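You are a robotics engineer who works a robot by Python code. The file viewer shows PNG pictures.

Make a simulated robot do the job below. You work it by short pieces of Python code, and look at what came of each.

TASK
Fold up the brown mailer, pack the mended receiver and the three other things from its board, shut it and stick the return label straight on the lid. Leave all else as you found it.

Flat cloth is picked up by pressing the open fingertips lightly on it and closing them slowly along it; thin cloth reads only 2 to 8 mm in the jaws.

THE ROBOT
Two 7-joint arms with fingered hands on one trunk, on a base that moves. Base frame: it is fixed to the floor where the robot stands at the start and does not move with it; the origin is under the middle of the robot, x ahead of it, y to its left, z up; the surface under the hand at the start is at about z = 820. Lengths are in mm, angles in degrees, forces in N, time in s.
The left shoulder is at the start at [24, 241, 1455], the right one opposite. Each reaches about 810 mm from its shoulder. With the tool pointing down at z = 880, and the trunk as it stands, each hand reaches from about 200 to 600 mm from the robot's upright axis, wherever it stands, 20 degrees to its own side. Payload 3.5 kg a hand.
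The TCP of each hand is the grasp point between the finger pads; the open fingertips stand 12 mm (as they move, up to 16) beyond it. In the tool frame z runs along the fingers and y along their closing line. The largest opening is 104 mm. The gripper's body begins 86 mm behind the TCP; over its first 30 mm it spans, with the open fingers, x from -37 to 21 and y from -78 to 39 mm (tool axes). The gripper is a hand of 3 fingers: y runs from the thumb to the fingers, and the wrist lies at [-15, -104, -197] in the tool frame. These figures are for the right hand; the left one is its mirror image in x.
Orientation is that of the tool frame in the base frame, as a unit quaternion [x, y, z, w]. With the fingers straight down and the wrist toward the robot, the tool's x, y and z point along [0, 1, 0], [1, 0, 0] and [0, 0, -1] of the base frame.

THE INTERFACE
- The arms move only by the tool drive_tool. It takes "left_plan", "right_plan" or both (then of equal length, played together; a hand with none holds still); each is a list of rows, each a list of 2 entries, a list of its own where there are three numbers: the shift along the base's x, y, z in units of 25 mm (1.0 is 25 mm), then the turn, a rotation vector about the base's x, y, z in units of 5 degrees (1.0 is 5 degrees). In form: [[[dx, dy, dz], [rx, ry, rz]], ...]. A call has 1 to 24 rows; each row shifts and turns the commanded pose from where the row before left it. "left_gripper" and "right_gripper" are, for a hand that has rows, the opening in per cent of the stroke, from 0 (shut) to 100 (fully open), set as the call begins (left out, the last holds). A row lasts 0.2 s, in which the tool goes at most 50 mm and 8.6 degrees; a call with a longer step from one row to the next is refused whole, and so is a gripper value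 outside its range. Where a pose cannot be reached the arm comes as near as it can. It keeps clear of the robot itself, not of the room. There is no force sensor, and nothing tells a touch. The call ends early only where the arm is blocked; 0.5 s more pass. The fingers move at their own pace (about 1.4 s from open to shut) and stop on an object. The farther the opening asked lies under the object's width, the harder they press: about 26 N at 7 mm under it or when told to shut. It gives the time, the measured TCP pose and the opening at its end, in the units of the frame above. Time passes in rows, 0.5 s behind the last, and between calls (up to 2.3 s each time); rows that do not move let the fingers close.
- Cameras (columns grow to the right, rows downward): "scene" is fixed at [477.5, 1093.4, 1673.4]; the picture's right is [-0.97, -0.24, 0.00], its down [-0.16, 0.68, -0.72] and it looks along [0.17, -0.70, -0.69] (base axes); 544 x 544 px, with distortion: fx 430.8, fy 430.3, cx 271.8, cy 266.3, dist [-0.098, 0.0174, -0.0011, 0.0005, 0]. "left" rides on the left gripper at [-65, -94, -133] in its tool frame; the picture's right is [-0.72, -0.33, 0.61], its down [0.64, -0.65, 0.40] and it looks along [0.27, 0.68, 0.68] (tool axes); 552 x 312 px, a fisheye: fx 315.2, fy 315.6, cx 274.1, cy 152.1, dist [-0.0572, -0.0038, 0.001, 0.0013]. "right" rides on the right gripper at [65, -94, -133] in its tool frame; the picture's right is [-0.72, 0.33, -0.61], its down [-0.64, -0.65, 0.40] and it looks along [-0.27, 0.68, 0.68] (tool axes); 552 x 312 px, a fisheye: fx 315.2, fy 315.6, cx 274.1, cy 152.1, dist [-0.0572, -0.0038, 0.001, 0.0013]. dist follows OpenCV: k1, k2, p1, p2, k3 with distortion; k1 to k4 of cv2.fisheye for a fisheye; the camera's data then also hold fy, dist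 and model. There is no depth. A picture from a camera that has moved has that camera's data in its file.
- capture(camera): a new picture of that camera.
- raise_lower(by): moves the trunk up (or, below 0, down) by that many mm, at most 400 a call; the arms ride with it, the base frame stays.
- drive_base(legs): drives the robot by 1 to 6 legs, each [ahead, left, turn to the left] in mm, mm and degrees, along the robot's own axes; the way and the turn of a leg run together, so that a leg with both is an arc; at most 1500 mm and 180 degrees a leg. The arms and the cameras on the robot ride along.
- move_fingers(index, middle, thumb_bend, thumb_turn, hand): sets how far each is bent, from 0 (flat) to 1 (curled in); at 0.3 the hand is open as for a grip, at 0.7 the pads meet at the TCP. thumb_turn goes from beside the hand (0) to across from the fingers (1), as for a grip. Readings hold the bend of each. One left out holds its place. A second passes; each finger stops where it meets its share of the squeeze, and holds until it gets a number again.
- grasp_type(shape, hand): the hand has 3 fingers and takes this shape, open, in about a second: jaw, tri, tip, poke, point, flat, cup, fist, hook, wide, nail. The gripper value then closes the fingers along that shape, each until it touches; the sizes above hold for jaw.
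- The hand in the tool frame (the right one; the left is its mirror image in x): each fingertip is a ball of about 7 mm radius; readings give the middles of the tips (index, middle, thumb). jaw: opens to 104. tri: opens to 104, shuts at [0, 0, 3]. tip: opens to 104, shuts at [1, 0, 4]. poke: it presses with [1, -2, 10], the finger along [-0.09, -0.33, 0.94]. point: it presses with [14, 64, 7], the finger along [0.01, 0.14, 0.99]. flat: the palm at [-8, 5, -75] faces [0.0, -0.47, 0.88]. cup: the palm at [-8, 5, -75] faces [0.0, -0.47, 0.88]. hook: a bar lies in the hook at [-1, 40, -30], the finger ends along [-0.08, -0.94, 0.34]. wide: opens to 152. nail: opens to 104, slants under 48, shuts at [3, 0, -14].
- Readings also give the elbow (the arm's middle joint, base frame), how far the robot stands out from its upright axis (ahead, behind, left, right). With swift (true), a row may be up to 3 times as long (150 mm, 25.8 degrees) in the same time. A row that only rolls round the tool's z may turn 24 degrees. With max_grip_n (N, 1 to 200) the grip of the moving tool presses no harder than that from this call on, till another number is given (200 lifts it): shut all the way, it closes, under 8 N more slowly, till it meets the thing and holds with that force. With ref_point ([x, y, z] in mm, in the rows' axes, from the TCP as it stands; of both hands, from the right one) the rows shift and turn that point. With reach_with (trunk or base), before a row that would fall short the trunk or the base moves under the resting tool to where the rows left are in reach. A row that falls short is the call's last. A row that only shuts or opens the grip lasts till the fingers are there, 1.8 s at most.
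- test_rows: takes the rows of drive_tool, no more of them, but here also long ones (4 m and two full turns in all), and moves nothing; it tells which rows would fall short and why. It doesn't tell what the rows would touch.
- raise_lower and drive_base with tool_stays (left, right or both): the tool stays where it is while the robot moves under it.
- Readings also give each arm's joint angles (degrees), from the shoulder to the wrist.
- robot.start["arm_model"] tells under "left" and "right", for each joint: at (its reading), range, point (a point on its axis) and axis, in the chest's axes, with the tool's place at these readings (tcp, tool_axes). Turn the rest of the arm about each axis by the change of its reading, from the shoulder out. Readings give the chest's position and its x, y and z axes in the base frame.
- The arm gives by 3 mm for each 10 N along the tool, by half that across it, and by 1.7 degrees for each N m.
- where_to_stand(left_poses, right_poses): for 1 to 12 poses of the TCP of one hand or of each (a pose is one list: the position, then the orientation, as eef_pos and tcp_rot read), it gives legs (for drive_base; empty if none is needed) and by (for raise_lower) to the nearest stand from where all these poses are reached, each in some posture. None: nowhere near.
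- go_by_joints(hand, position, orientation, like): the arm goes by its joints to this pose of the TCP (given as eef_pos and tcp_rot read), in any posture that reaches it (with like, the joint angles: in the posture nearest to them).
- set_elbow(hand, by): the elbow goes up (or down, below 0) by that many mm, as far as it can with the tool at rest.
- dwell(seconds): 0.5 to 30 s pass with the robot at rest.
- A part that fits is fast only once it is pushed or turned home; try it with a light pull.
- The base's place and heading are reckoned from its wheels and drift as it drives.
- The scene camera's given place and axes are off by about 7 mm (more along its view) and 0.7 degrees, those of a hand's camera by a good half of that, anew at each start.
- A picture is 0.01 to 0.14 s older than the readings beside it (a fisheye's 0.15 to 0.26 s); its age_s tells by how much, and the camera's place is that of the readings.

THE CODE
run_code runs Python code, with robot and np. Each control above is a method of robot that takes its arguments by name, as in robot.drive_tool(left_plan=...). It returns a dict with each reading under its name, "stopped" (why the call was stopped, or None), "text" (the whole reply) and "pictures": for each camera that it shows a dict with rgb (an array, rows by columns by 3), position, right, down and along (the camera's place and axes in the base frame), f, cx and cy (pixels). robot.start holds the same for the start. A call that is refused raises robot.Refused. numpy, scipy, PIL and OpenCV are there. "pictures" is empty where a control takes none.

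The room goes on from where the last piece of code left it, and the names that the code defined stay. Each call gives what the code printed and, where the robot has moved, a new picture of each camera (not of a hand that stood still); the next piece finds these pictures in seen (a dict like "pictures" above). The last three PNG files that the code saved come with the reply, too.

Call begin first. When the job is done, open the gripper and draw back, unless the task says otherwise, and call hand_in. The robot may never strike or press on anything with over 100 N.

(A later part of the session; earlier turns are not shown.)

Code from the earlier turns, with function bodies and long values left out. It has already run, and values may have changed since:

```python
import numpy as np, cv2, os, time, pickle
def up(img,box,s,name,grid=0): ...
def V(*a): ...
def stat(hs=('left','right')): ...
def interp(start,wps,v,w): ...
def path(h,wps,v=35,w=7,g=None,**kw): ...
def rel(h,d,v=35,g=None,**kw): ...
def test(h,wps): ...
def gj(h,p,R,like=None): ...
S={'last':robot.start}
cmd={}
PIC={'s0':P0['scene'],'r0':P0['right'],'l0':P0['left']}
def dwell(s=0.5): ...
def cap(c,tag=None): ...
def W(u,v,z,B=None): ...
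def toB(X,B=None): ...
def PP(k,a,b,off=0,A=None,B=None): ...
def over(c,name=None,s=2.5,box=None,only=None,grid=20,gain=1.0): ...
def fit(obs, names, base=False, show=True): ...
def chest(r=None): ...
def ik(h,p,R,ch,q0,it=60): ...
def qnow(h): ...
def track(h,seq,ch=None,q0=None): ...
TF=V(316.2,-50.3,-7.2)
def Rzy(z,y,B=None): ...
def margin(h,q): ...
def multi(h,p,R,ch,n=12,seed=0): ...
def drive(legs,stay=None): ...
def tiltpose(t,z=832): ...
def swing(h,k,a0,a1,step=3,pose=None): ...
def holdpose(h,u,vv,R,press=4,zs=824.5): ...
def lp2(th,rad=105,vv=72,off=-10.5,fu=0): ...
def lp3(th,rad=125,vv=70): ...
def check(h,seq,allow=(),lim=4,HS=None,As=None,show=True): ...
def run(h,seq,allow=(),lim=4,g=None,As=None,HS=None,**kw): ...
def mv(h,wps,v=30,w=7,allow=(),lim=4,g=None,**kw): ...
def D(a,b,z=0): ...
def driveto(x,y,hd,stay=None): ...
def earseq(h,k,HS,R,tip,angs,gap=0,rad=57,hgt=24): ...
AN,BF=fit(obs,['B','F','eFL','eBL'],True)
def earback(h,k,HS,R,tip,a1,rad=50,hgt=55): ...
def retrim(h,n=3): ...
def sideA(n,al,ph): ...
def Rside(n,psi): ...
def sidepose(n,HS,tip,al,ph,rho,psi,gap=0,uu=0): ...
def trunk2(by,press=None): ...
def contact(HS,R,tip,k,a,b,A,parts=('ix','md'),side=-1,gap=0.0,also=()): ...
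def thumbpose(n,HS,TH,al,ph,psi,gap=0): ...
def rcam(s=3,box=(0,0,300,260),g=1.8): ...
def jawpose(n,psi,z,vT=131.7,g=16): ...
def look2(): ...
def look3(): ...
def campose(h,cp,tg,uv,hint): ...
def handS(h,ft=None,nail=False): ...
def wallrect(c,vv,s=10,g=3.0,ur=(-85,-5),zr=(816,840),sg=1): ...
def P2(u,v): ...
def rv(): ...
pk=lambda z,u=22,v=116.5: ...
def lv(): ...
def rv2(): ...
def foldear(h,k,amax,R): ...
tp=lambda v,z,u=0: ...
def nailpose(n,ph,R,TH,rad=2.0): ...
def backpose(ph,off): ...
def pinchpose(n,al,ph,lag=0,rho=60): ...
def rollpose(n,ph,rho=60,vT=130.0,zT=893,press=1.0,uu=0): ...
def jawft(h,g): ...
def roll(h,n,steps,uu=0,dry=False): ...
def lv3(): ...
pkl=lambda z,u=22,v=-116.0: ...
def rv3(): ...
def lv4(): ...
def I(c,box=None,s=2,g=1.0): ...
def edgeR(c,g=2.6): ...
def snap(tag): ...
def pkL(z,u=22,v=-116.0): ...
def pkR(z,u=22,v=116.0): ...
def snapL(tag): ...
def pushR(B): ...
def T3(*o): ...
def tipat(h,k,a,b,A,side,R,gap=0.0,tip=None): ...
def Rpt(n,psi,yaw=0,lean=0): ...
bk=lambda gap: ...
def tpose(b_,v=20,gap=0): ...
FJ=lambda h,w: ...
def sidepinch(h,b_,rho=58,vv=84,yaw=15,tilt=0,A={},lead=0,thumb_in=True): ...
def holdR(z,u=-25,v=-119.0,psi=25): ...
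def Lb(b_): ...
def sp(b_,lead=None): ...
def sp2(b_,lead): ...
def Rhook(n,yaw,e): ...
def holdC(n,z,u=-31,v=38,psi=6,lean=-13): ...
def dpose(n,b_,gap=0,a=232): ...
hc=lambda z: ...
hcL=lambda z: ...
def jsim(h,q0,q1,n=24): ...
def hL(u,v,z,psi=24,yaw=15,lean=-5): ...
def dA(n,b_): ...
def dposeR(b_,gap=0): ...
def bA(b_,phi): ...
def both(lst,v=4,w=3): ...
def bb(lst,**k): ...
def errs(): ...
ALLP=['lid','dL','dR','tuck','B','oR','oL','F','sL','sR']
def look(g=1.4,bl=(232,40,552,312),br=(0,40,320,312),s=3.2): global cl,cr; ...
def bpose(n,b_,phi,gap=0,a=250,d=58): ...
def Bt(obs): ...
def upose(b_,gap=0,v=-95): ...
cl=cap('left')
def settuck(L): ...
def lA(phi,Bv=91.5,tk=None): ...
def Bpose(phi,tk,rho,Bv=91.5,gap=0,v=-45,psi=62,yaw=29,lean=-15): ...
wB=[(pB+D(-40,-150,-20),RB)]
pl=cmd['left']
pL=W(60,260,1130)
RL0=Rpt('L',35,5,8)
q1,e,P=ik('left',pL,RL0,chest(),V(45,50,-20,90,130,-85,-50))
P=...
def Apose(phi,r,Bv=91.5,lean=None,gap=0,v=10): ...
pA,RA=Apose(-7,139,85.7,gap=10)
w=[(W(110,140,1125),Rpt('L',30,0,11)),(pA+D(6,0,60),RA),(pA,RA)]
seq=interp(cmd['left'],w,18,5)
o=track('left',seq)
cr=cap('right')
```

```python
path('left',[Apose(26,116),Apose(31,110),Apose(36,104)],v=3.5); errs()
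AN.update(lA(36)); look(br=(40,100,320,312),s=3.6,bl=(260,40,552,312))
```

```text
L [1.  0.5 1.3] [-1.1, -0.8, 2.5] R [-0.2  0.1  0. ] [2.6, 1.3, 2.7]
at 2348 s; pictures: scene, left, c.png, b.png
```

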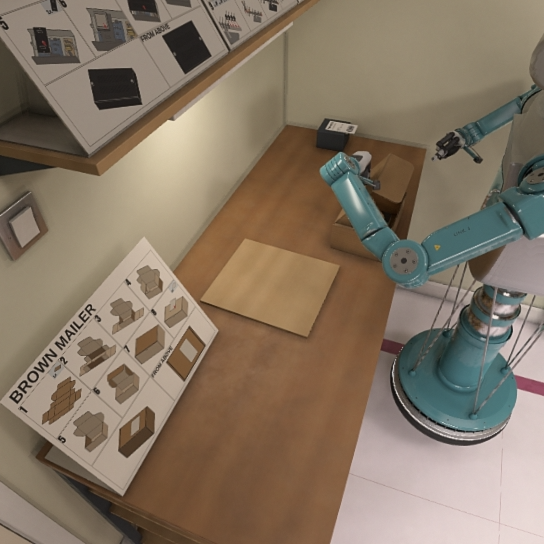

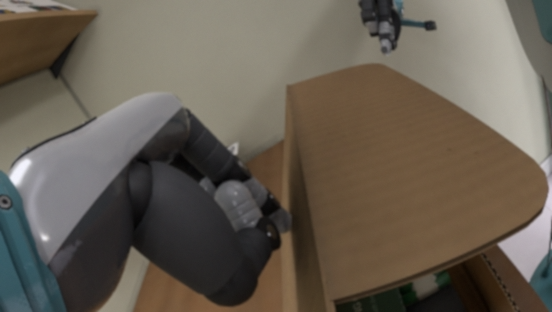

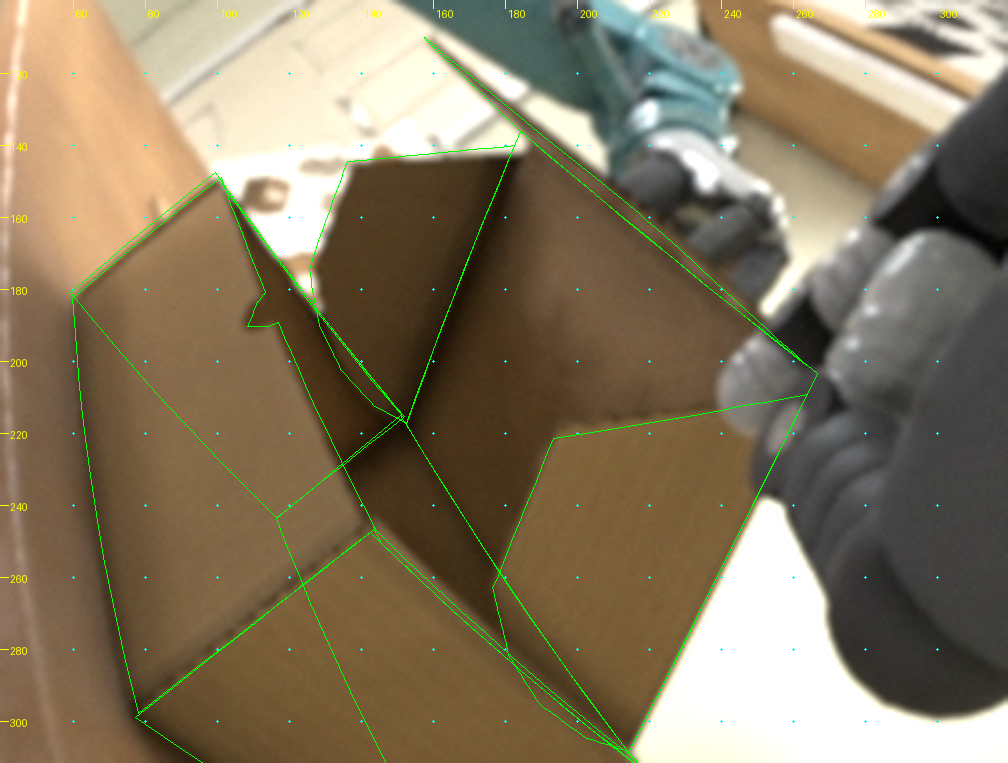

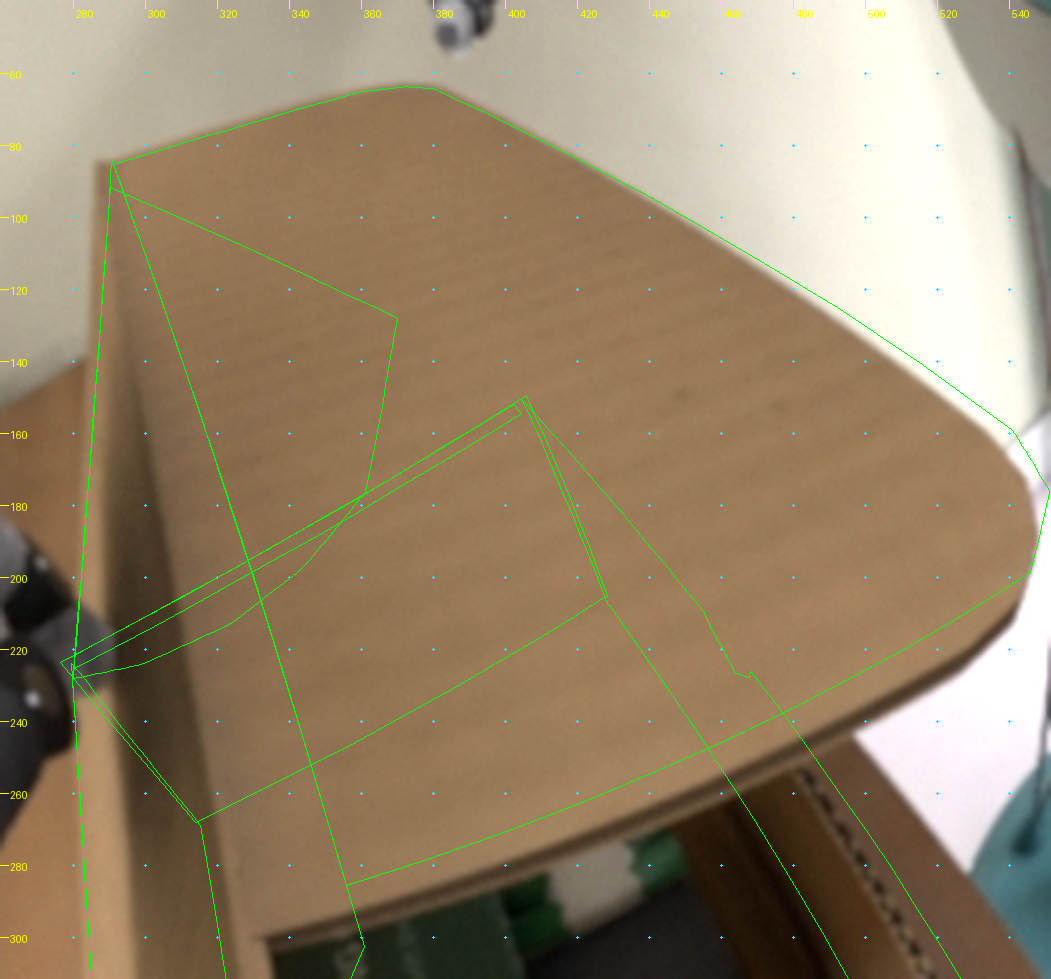

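```python
path('left',[Apose(40,99),Apose(44,94),Apose(47,91)],v=3.5); errs()
AN.update(lA(46)); dwell(0.5)
cr0=cap('right'); over(cr0,'a.png',3.6,(40,100,320,312),only=ALLP,grid=20,gain=1.4)
pB,RB=Bpose(46,69,62,gap=14)
mv('right',[(pB+D(-25,-40,0),RB),(pB,RB)],v=12,w=5); stat('right'); print(toB(S['last']['right_elbow'],TF))
look(br=(0,0,320,312),s=3.2,bl=(260,40,552,312))
```

```text
L [-0.1 -0.4  1.1] [-1.7, 0.6, 3.0] R [-0.1  0.1  0. ] [2.6, 1.3, 2.7]
right ik 0 margin 5 hands (119, 'ix3', 'ix2') | 
right p [ 336.4   -4.5 1013.8] err [0.5 1.  0.4] a 0.2 w 0.0 poke q [9, 56, -43, 136, 1, 8, 24] elb [11, -389, 1028]
[-260.5 -374.1 1028.4]
at 2355 s; pictures: scene, right, left, a.png, c.png, b.png
```

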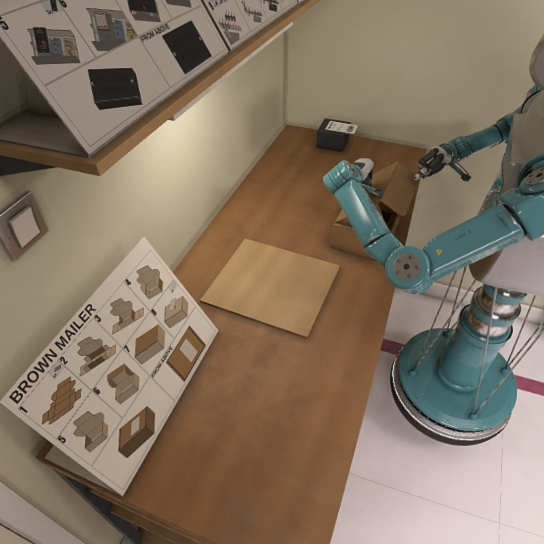

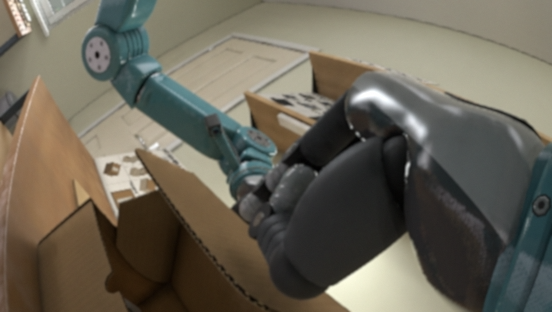

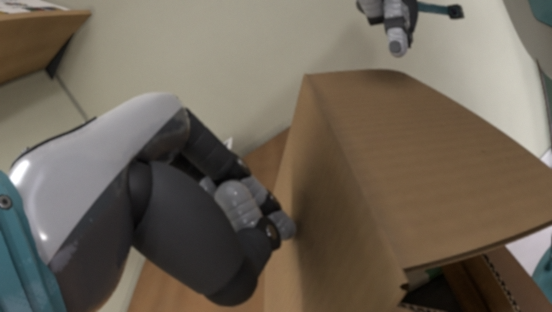

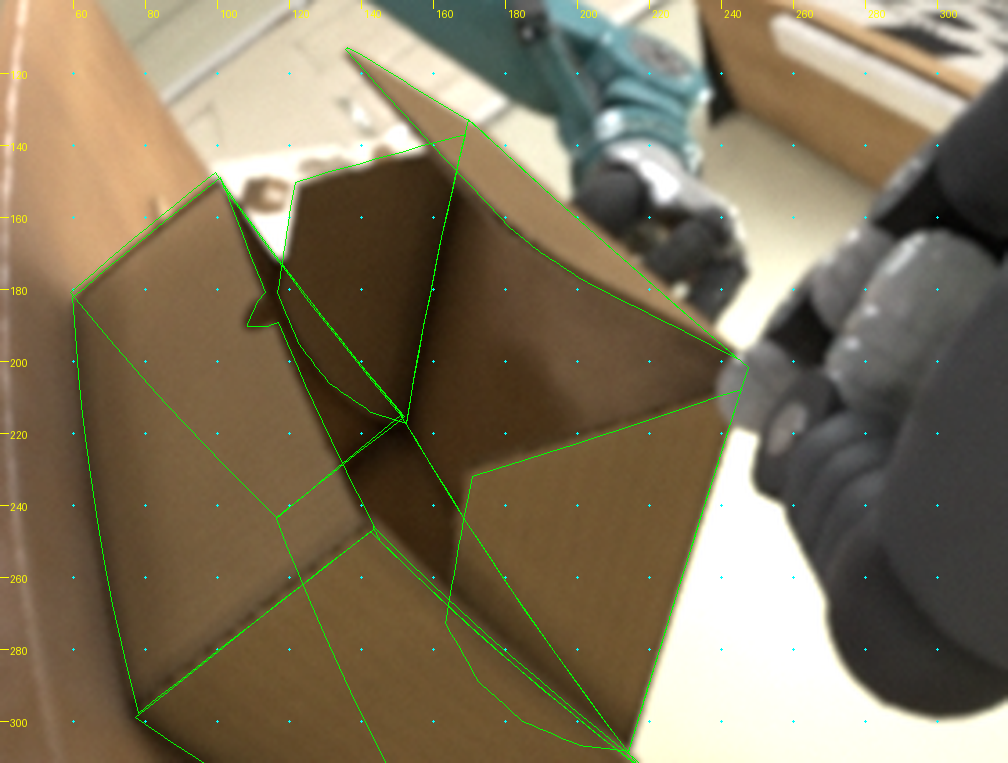

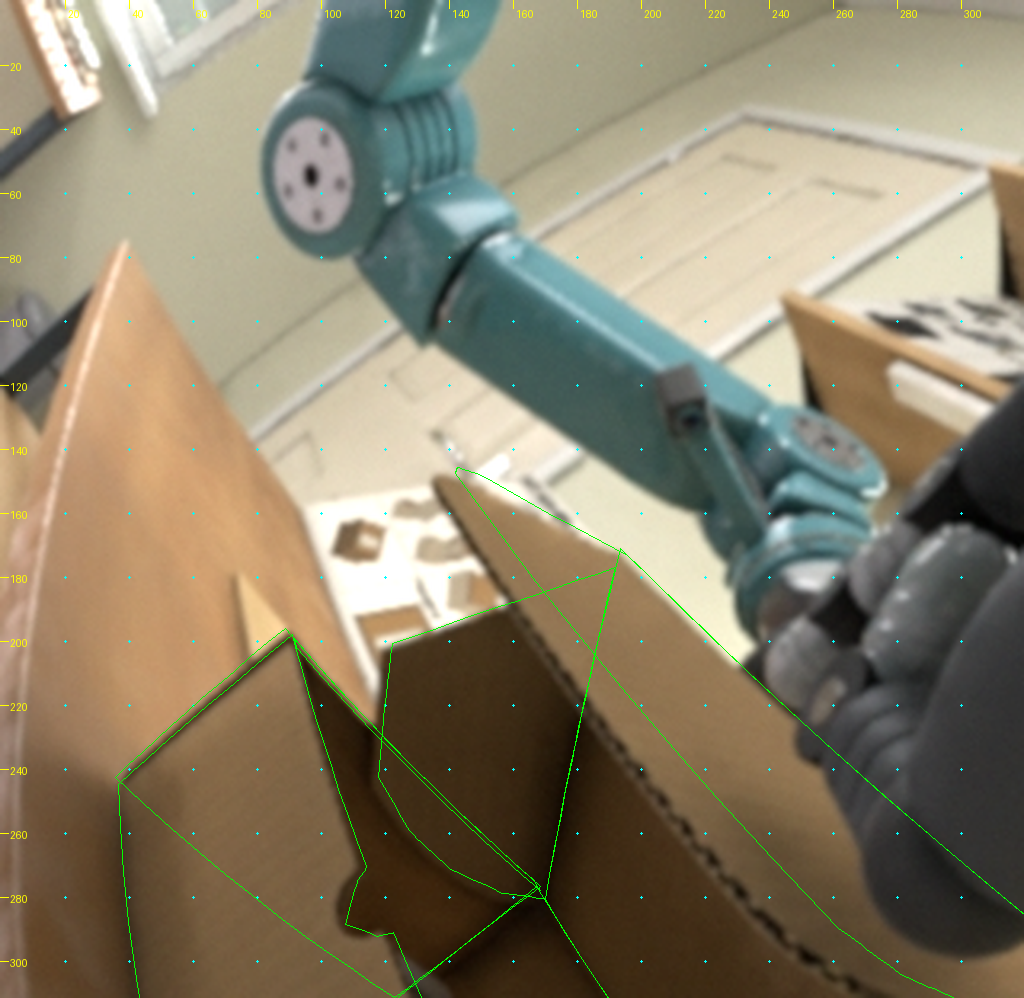

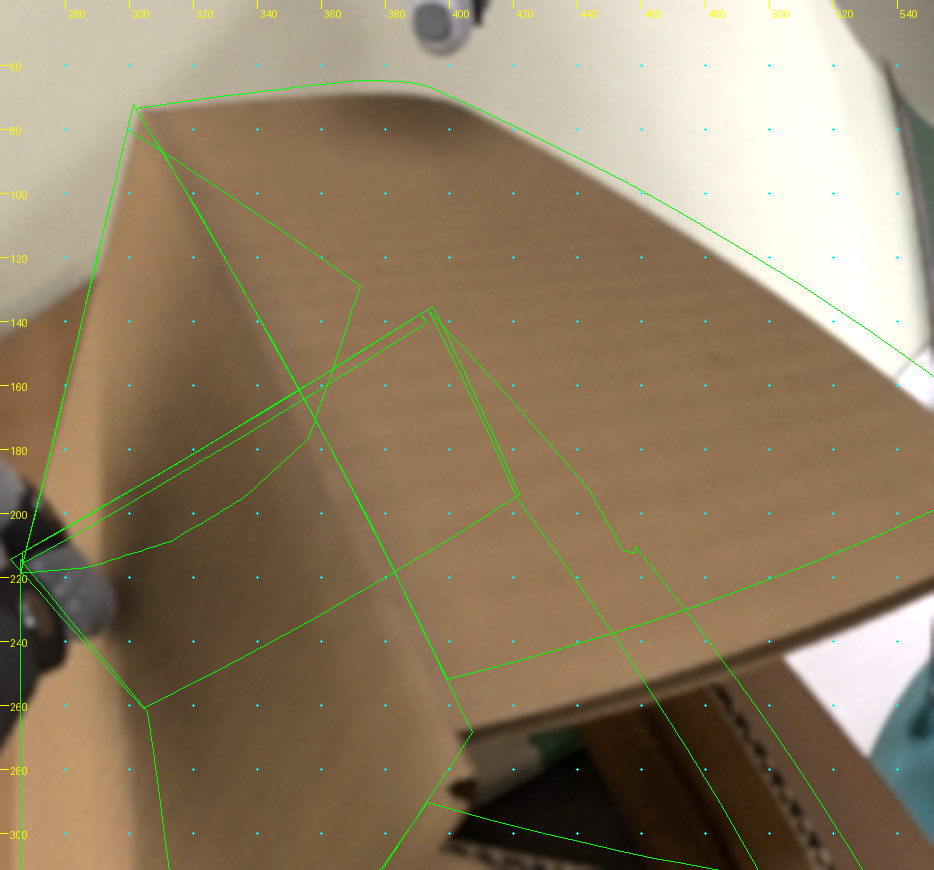

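```python
for L in (73,76,79):
    e=321+L
    obs=[(cr,(121.5,201),'dL',286,189),(cr,(135,149),'tuck',e-4,102),(cr,(200,248),'tuck',(e,-80),(e,80)),(cr,(250,299),'tuck',(e,-80),(e,80)),
     (cr0,(135,114),'tuck',e-4,102),(cr0,(122,150),'dL',286,189),(cr0,(170.5,231),'dR',286,-189),(cr0,(160,142),'tuck',(e,-80),(e,80)),
     (cl,(304,74.5),'lid',322,-113.5),(cl,(480,111),'tuck',(e,-80),(e,80)),(cl,(540,159),'tuck',(e,-80),(e,80))]
    print(L); A_,B_=fit(obs,['lid','tuck','dL','dR'],False)
I(cl,(330,150,552,312),4.5,2.0).save('b.png')
up(seen['scene'],(330,140,450,260),8,'a.png')
```

```text
73
{'lid': 46.5, 'tuck': 69.4, 'dL': 94.5, 'dR': 94.2} [442.8  27.5  -9.4] res [4.  2.4 6.8 2.5 2.3 3.6 5.4 4.  4.  6.7 0.9]
76
{'lid': 45.8, 'tuck': 70.6, 'dL': 94.5, 'dR': 94.0} [442.8  27.5  -9.4] res [2.4 1.7 5.7 1.2 2.8 2.6 3.7 4.4 3.  5.6 0.4]
79
{'lid': 45.2, 'tuck': 71.6, 'dL': 94.4, 'dR': 93.9} [442.8  27.5  -9.4] res [0.8 1.7 4.6 0.1 3.5 1.5 2.  4.8 3.2 4.6 1.8]
at 2355 s; pictures: b.png, a.png
```

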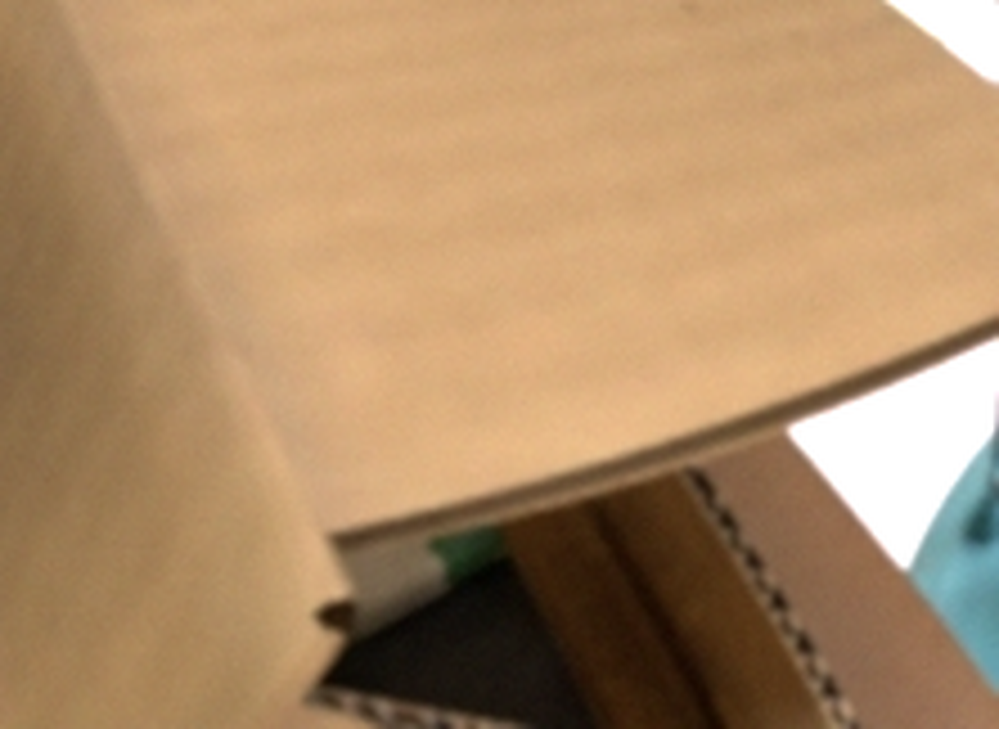

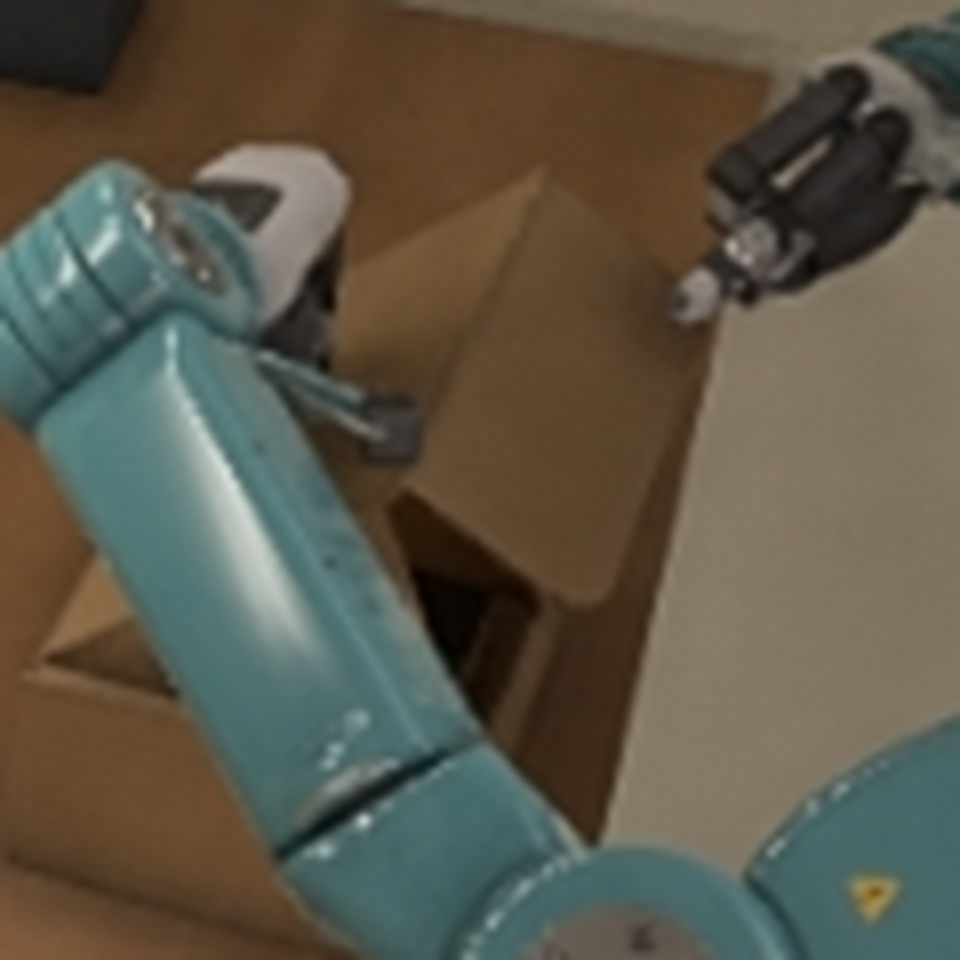

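```python
settuck(78)
def AB(phi,tk,rho,r,Bv=91.5,gap=0): return (Apose(phi,r,Bv),Bpose(phi+0.3,tk,rho,Bv,gap))
both([AB(47,71,65,91,gap=1),AB(48,76,65,90),AB(49,81,65,89),AB(50.5,86,64,88),AB(52,91,63,87),AB(53.5,96,62,86),AB(55,101,61,85)],v=3); errs()
AN.update(lA(55,91.5,101)); look(br=(0,60,320,312),s=3.4,bl=(280,40,552,312),g=1.6)
up(cap('scene'),(330,140,450,260),8,'a.png')
```

```text
L [ 1.3 -0.2  0.6] [-4.2, -6.6, -0.7] R [-1.7 -0.6  1.1] [1.7, 2.1, 3.4]
at 2361 s; pictures: scene, right, left, c.png, b.png, a.png
```

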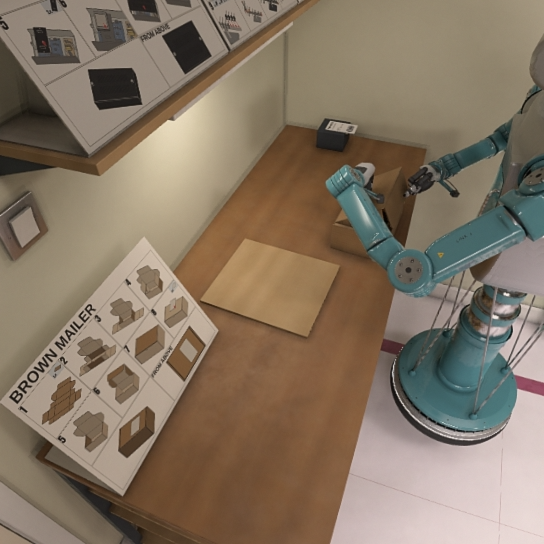

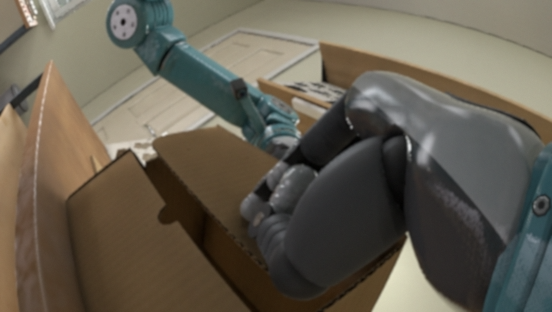

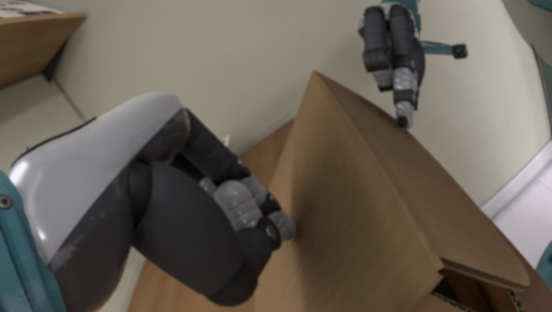

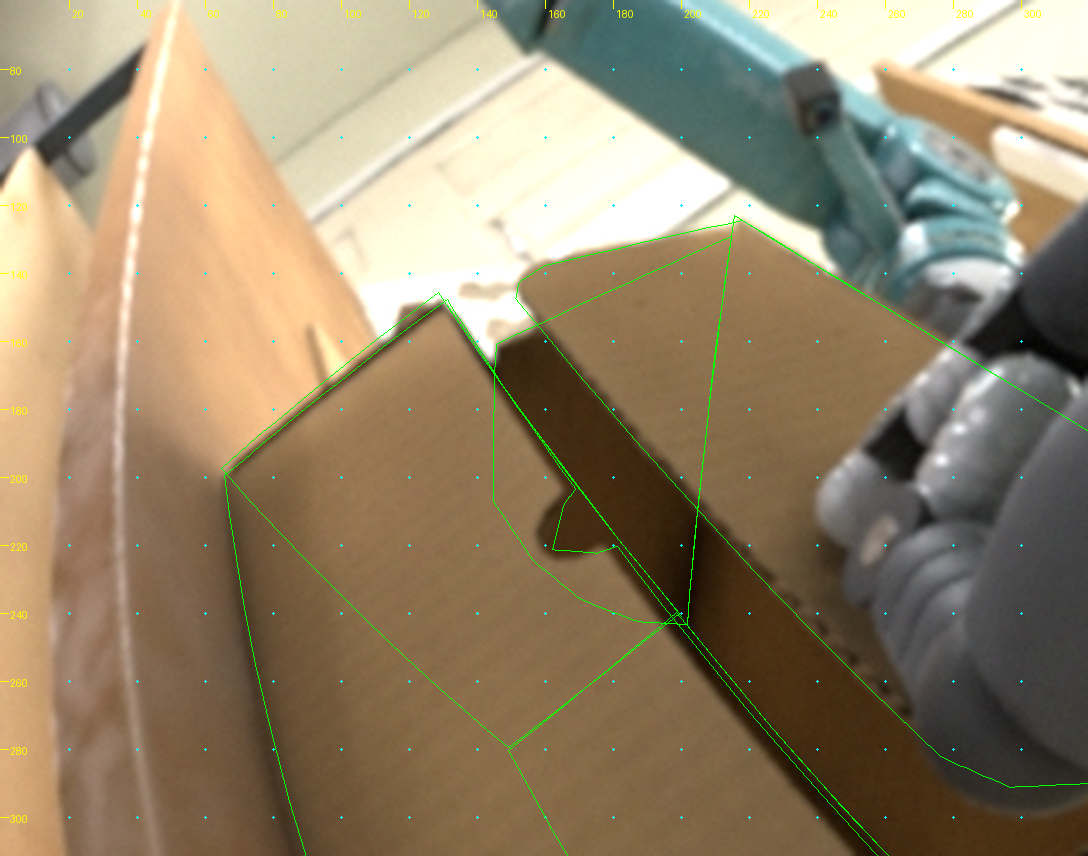

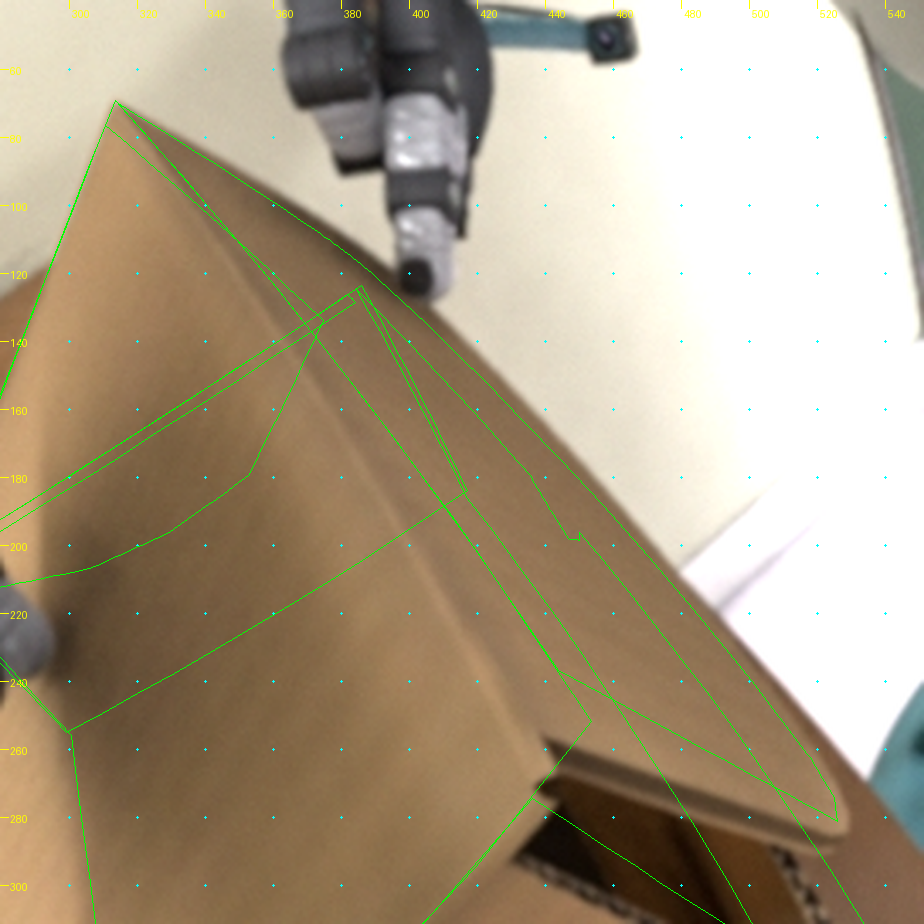

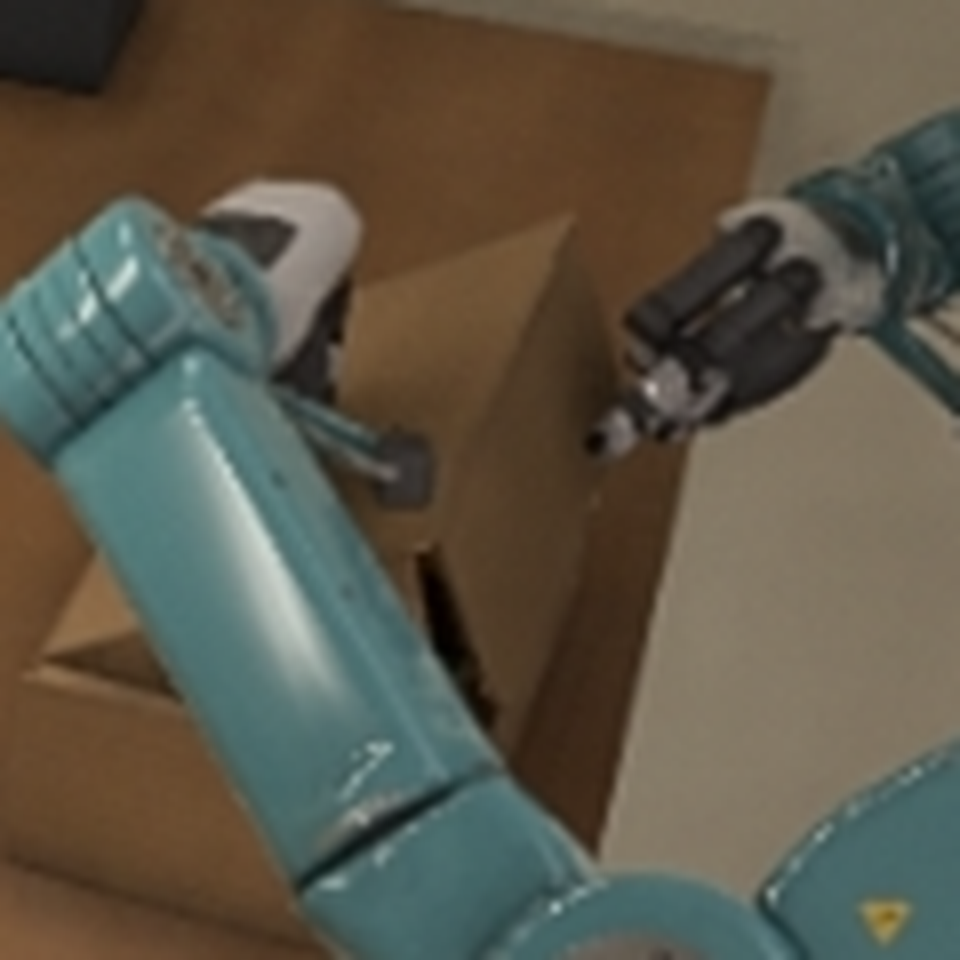

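```python
both([AB(56,106,60,84.5),AB(57,110,59,84),AB(57.5,113,58,84)],v=2.5); errs()
AN.update(lA(57.5,91.5,111)); look(br=(40,100,320,312),s=3.8,bl=(340,100,552,312),g=1.8)
print('tip',toB(PP('tuck',399,0,-2.4)))
up(cap('scene'),(350,160,430,250),11,'a.png')
```

```text
L [ 0.  -0.4 -0. ] [-3.1, -1.4, 2.8] R [-1.9 -0.6  0.1] [2.1, 1.2, 2.7]
tip [-71.  -0. 918.]
at 2364 s; pictures: scene, right, left, c.png, b.png, a.png
```

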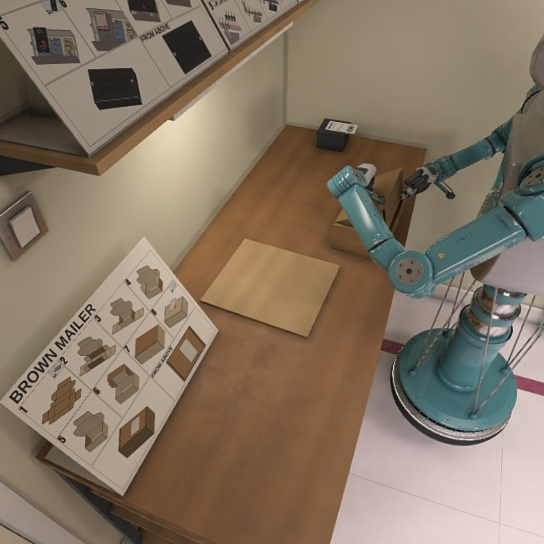

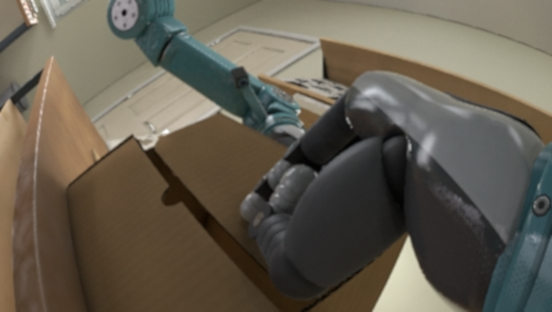

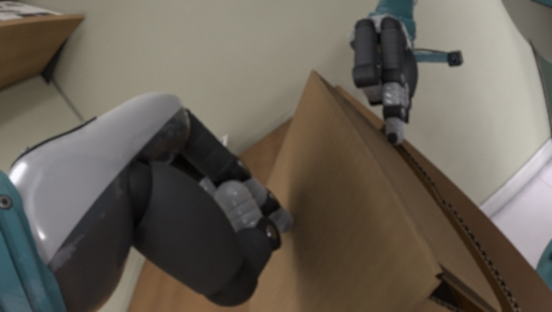

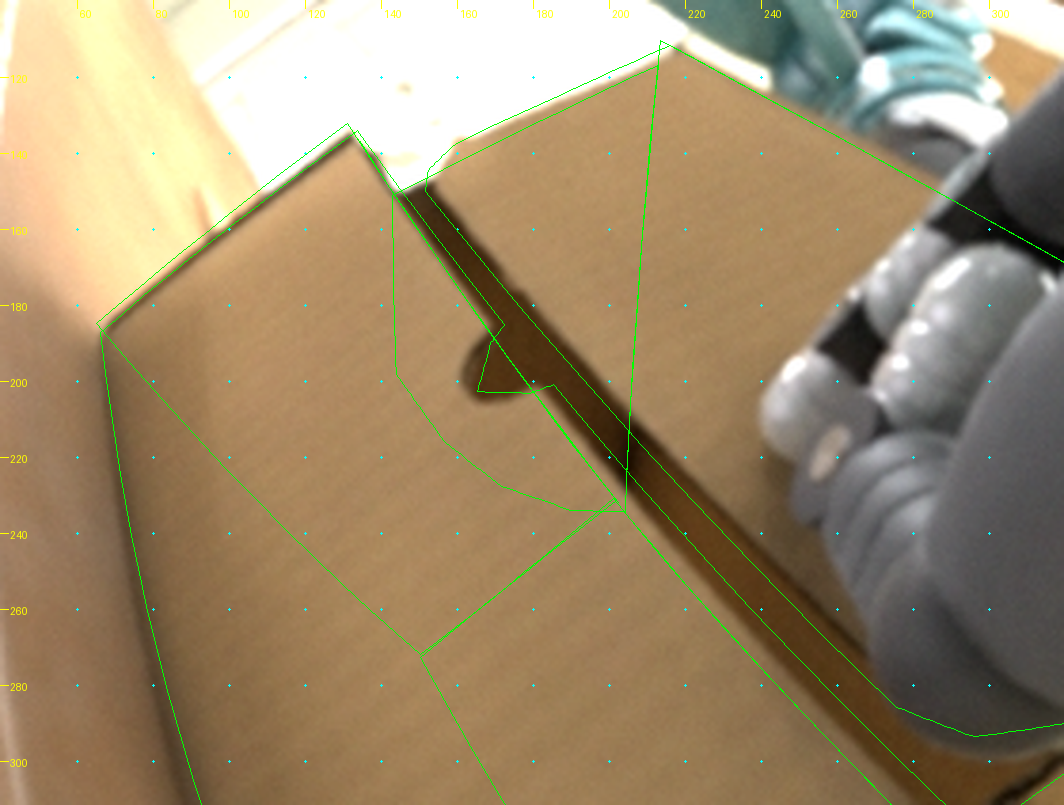

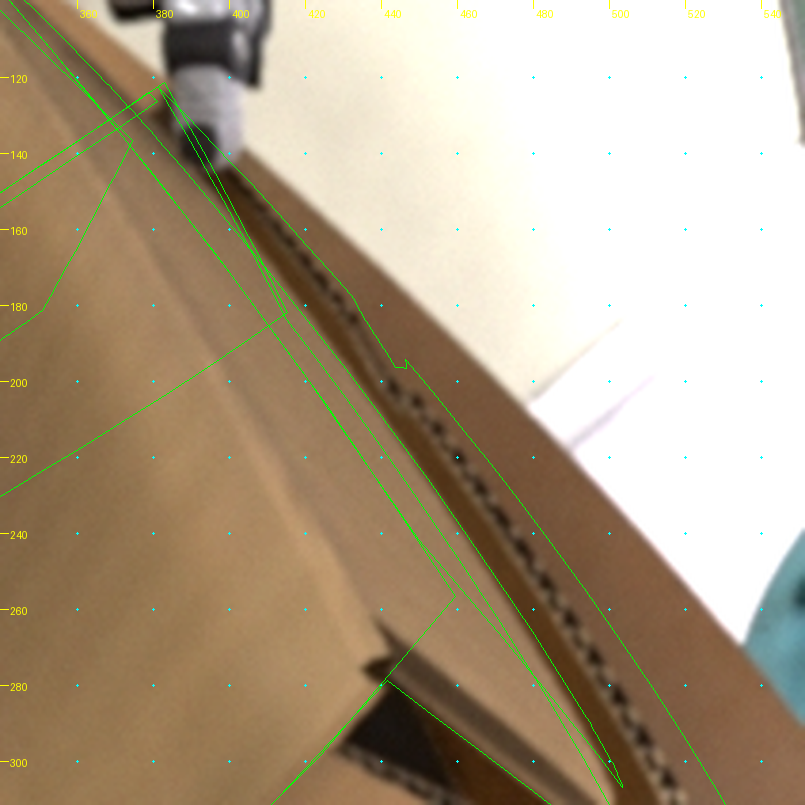

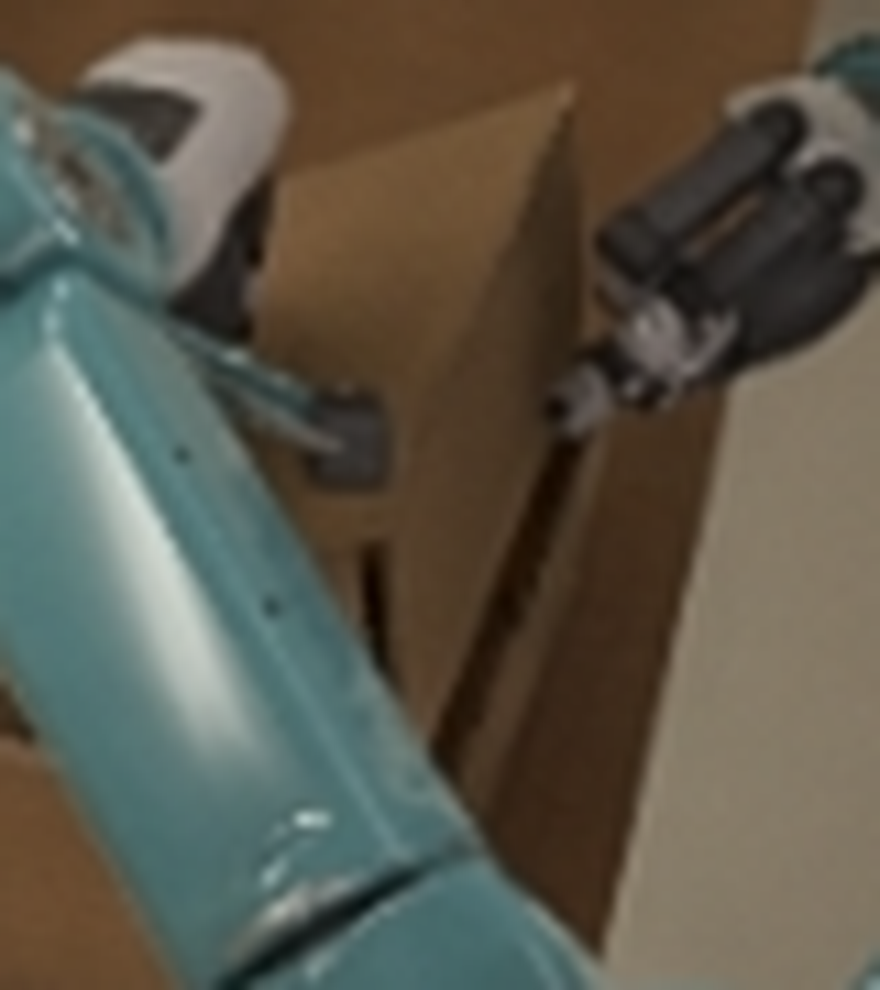

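```python
both([AB(59,113.5,57,84),AB(61,113.5,55,84),AB(63,113,52,84),AB(65,111.5,47,84.5)],v=2.5); errs()
AN.update(lA(65,91.5,109)); look(br=(40,100,320,312),s=3.8,bl=(340,100,552,312),g=1.8)
print('tip',toB(PP('tuck',399,0,-2.4)))
up(cap('scene'),(350,160,430,250),11,'a.png')
```

```text
L [ 1.  -0.7  1. ] [-2.0, -1.2, 3.5] R [-2.6 -0.9  0.4] [2.1, 0.9, 2.8]
tip [-73.3  -0.  898.9]
at 2366 s; pictures: scene, right, left, c.png, b.png, a.png
```

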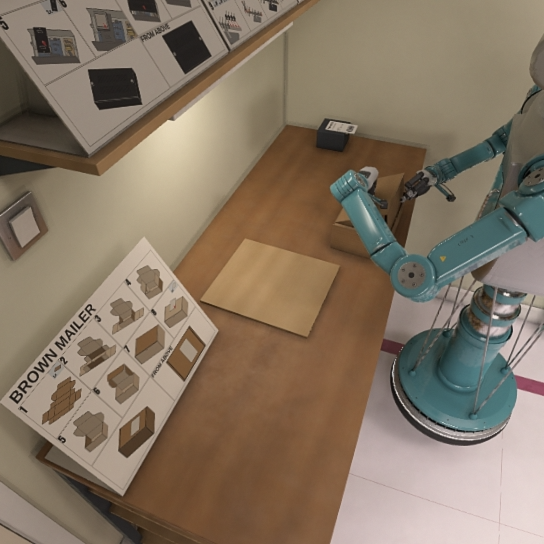

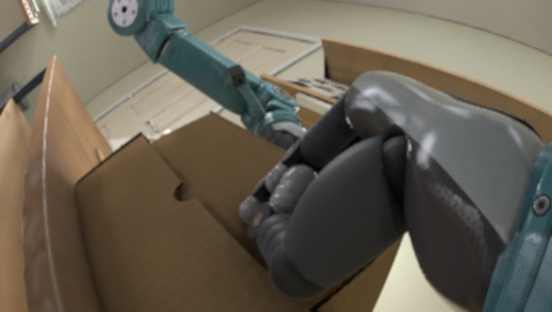

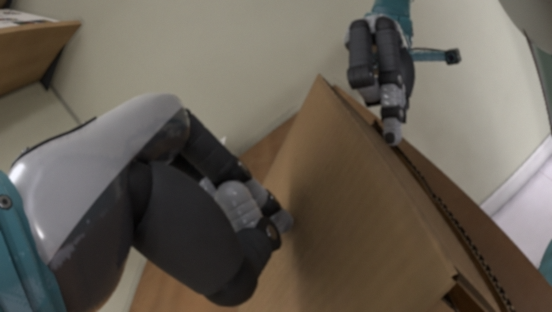

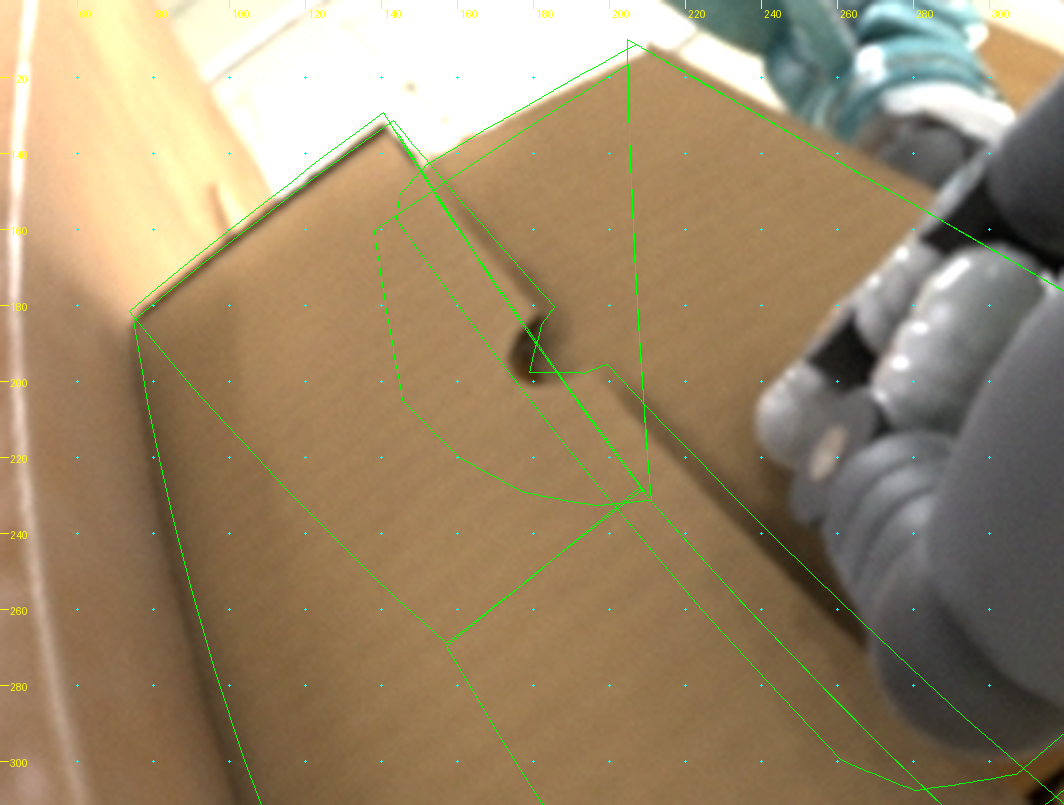

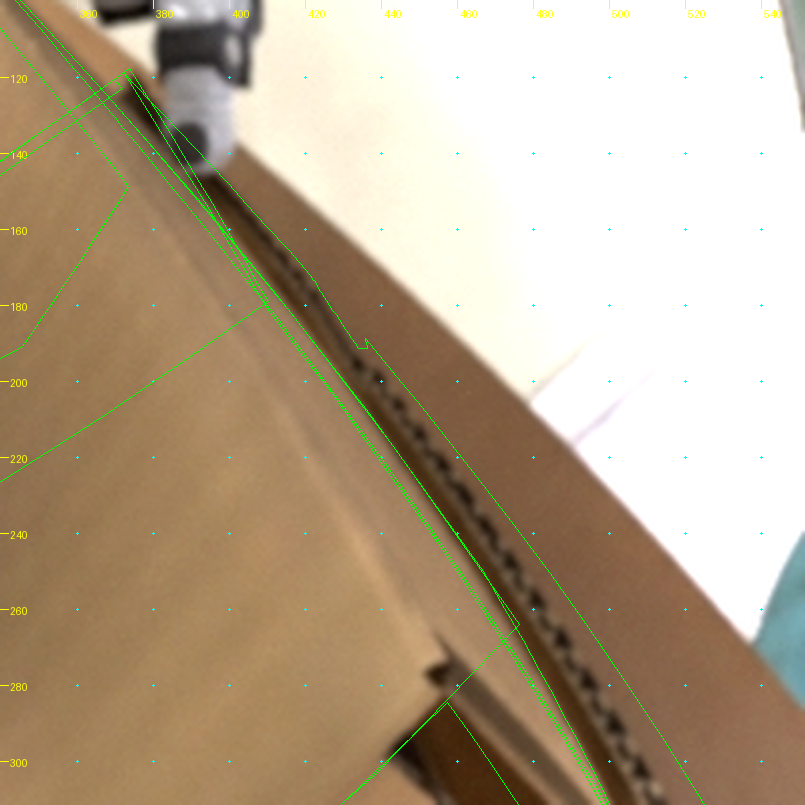

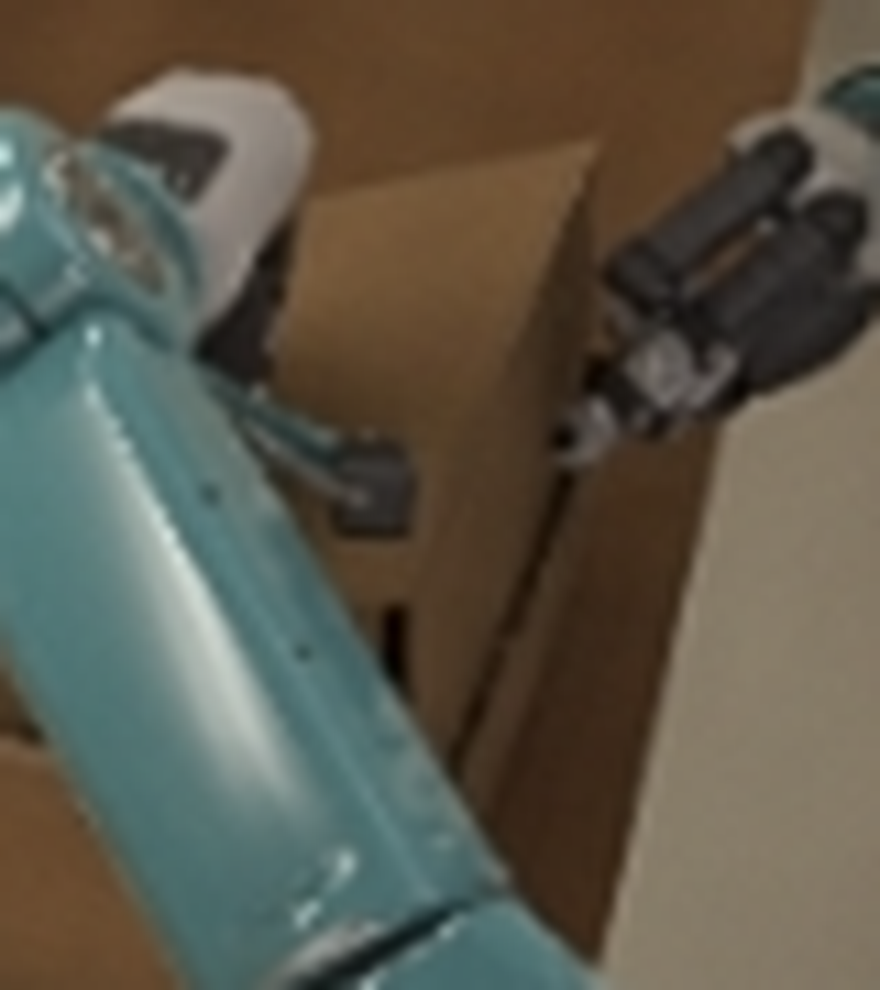

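```python
both([AB(68,108.5,40,86),AB(71,105,33,89)],v=2.5); errs()
pr=cmd['right']
path('right',[(pr[0]+D(-6,0,0),pr[1])],v=2); path('right',[(pr[0]+D(-40,-40,10),pr[1])],v=10)
path('left',[Apose(74,93,91),Apose(78,98,90.7),Apose(82,104,90.4)],v=2.5); errs()
AN.update(lA(82,90.4,96)); look(br=(40,100,320,312),s=3.8,bl=(280,60,552,312),g=1.6)
up(cap('scene'),(325,160,430,270),9,'a.png')
```

```text
L [ 0.2 -0.3  0.9] [-1.9, -0.9, 2.9] R [ 0.4 -0.8 -0. ] [1.5, 0.7, 2.6]
L [ 1.  -0.9  1.2] [-1.3, -1.5, 2.7] R [-2.  -0.4 -0.2] [2.5, -1.6, 2.8]
at 2374 s; pictures: scene, right, left, c.png, b.png, a.png
```

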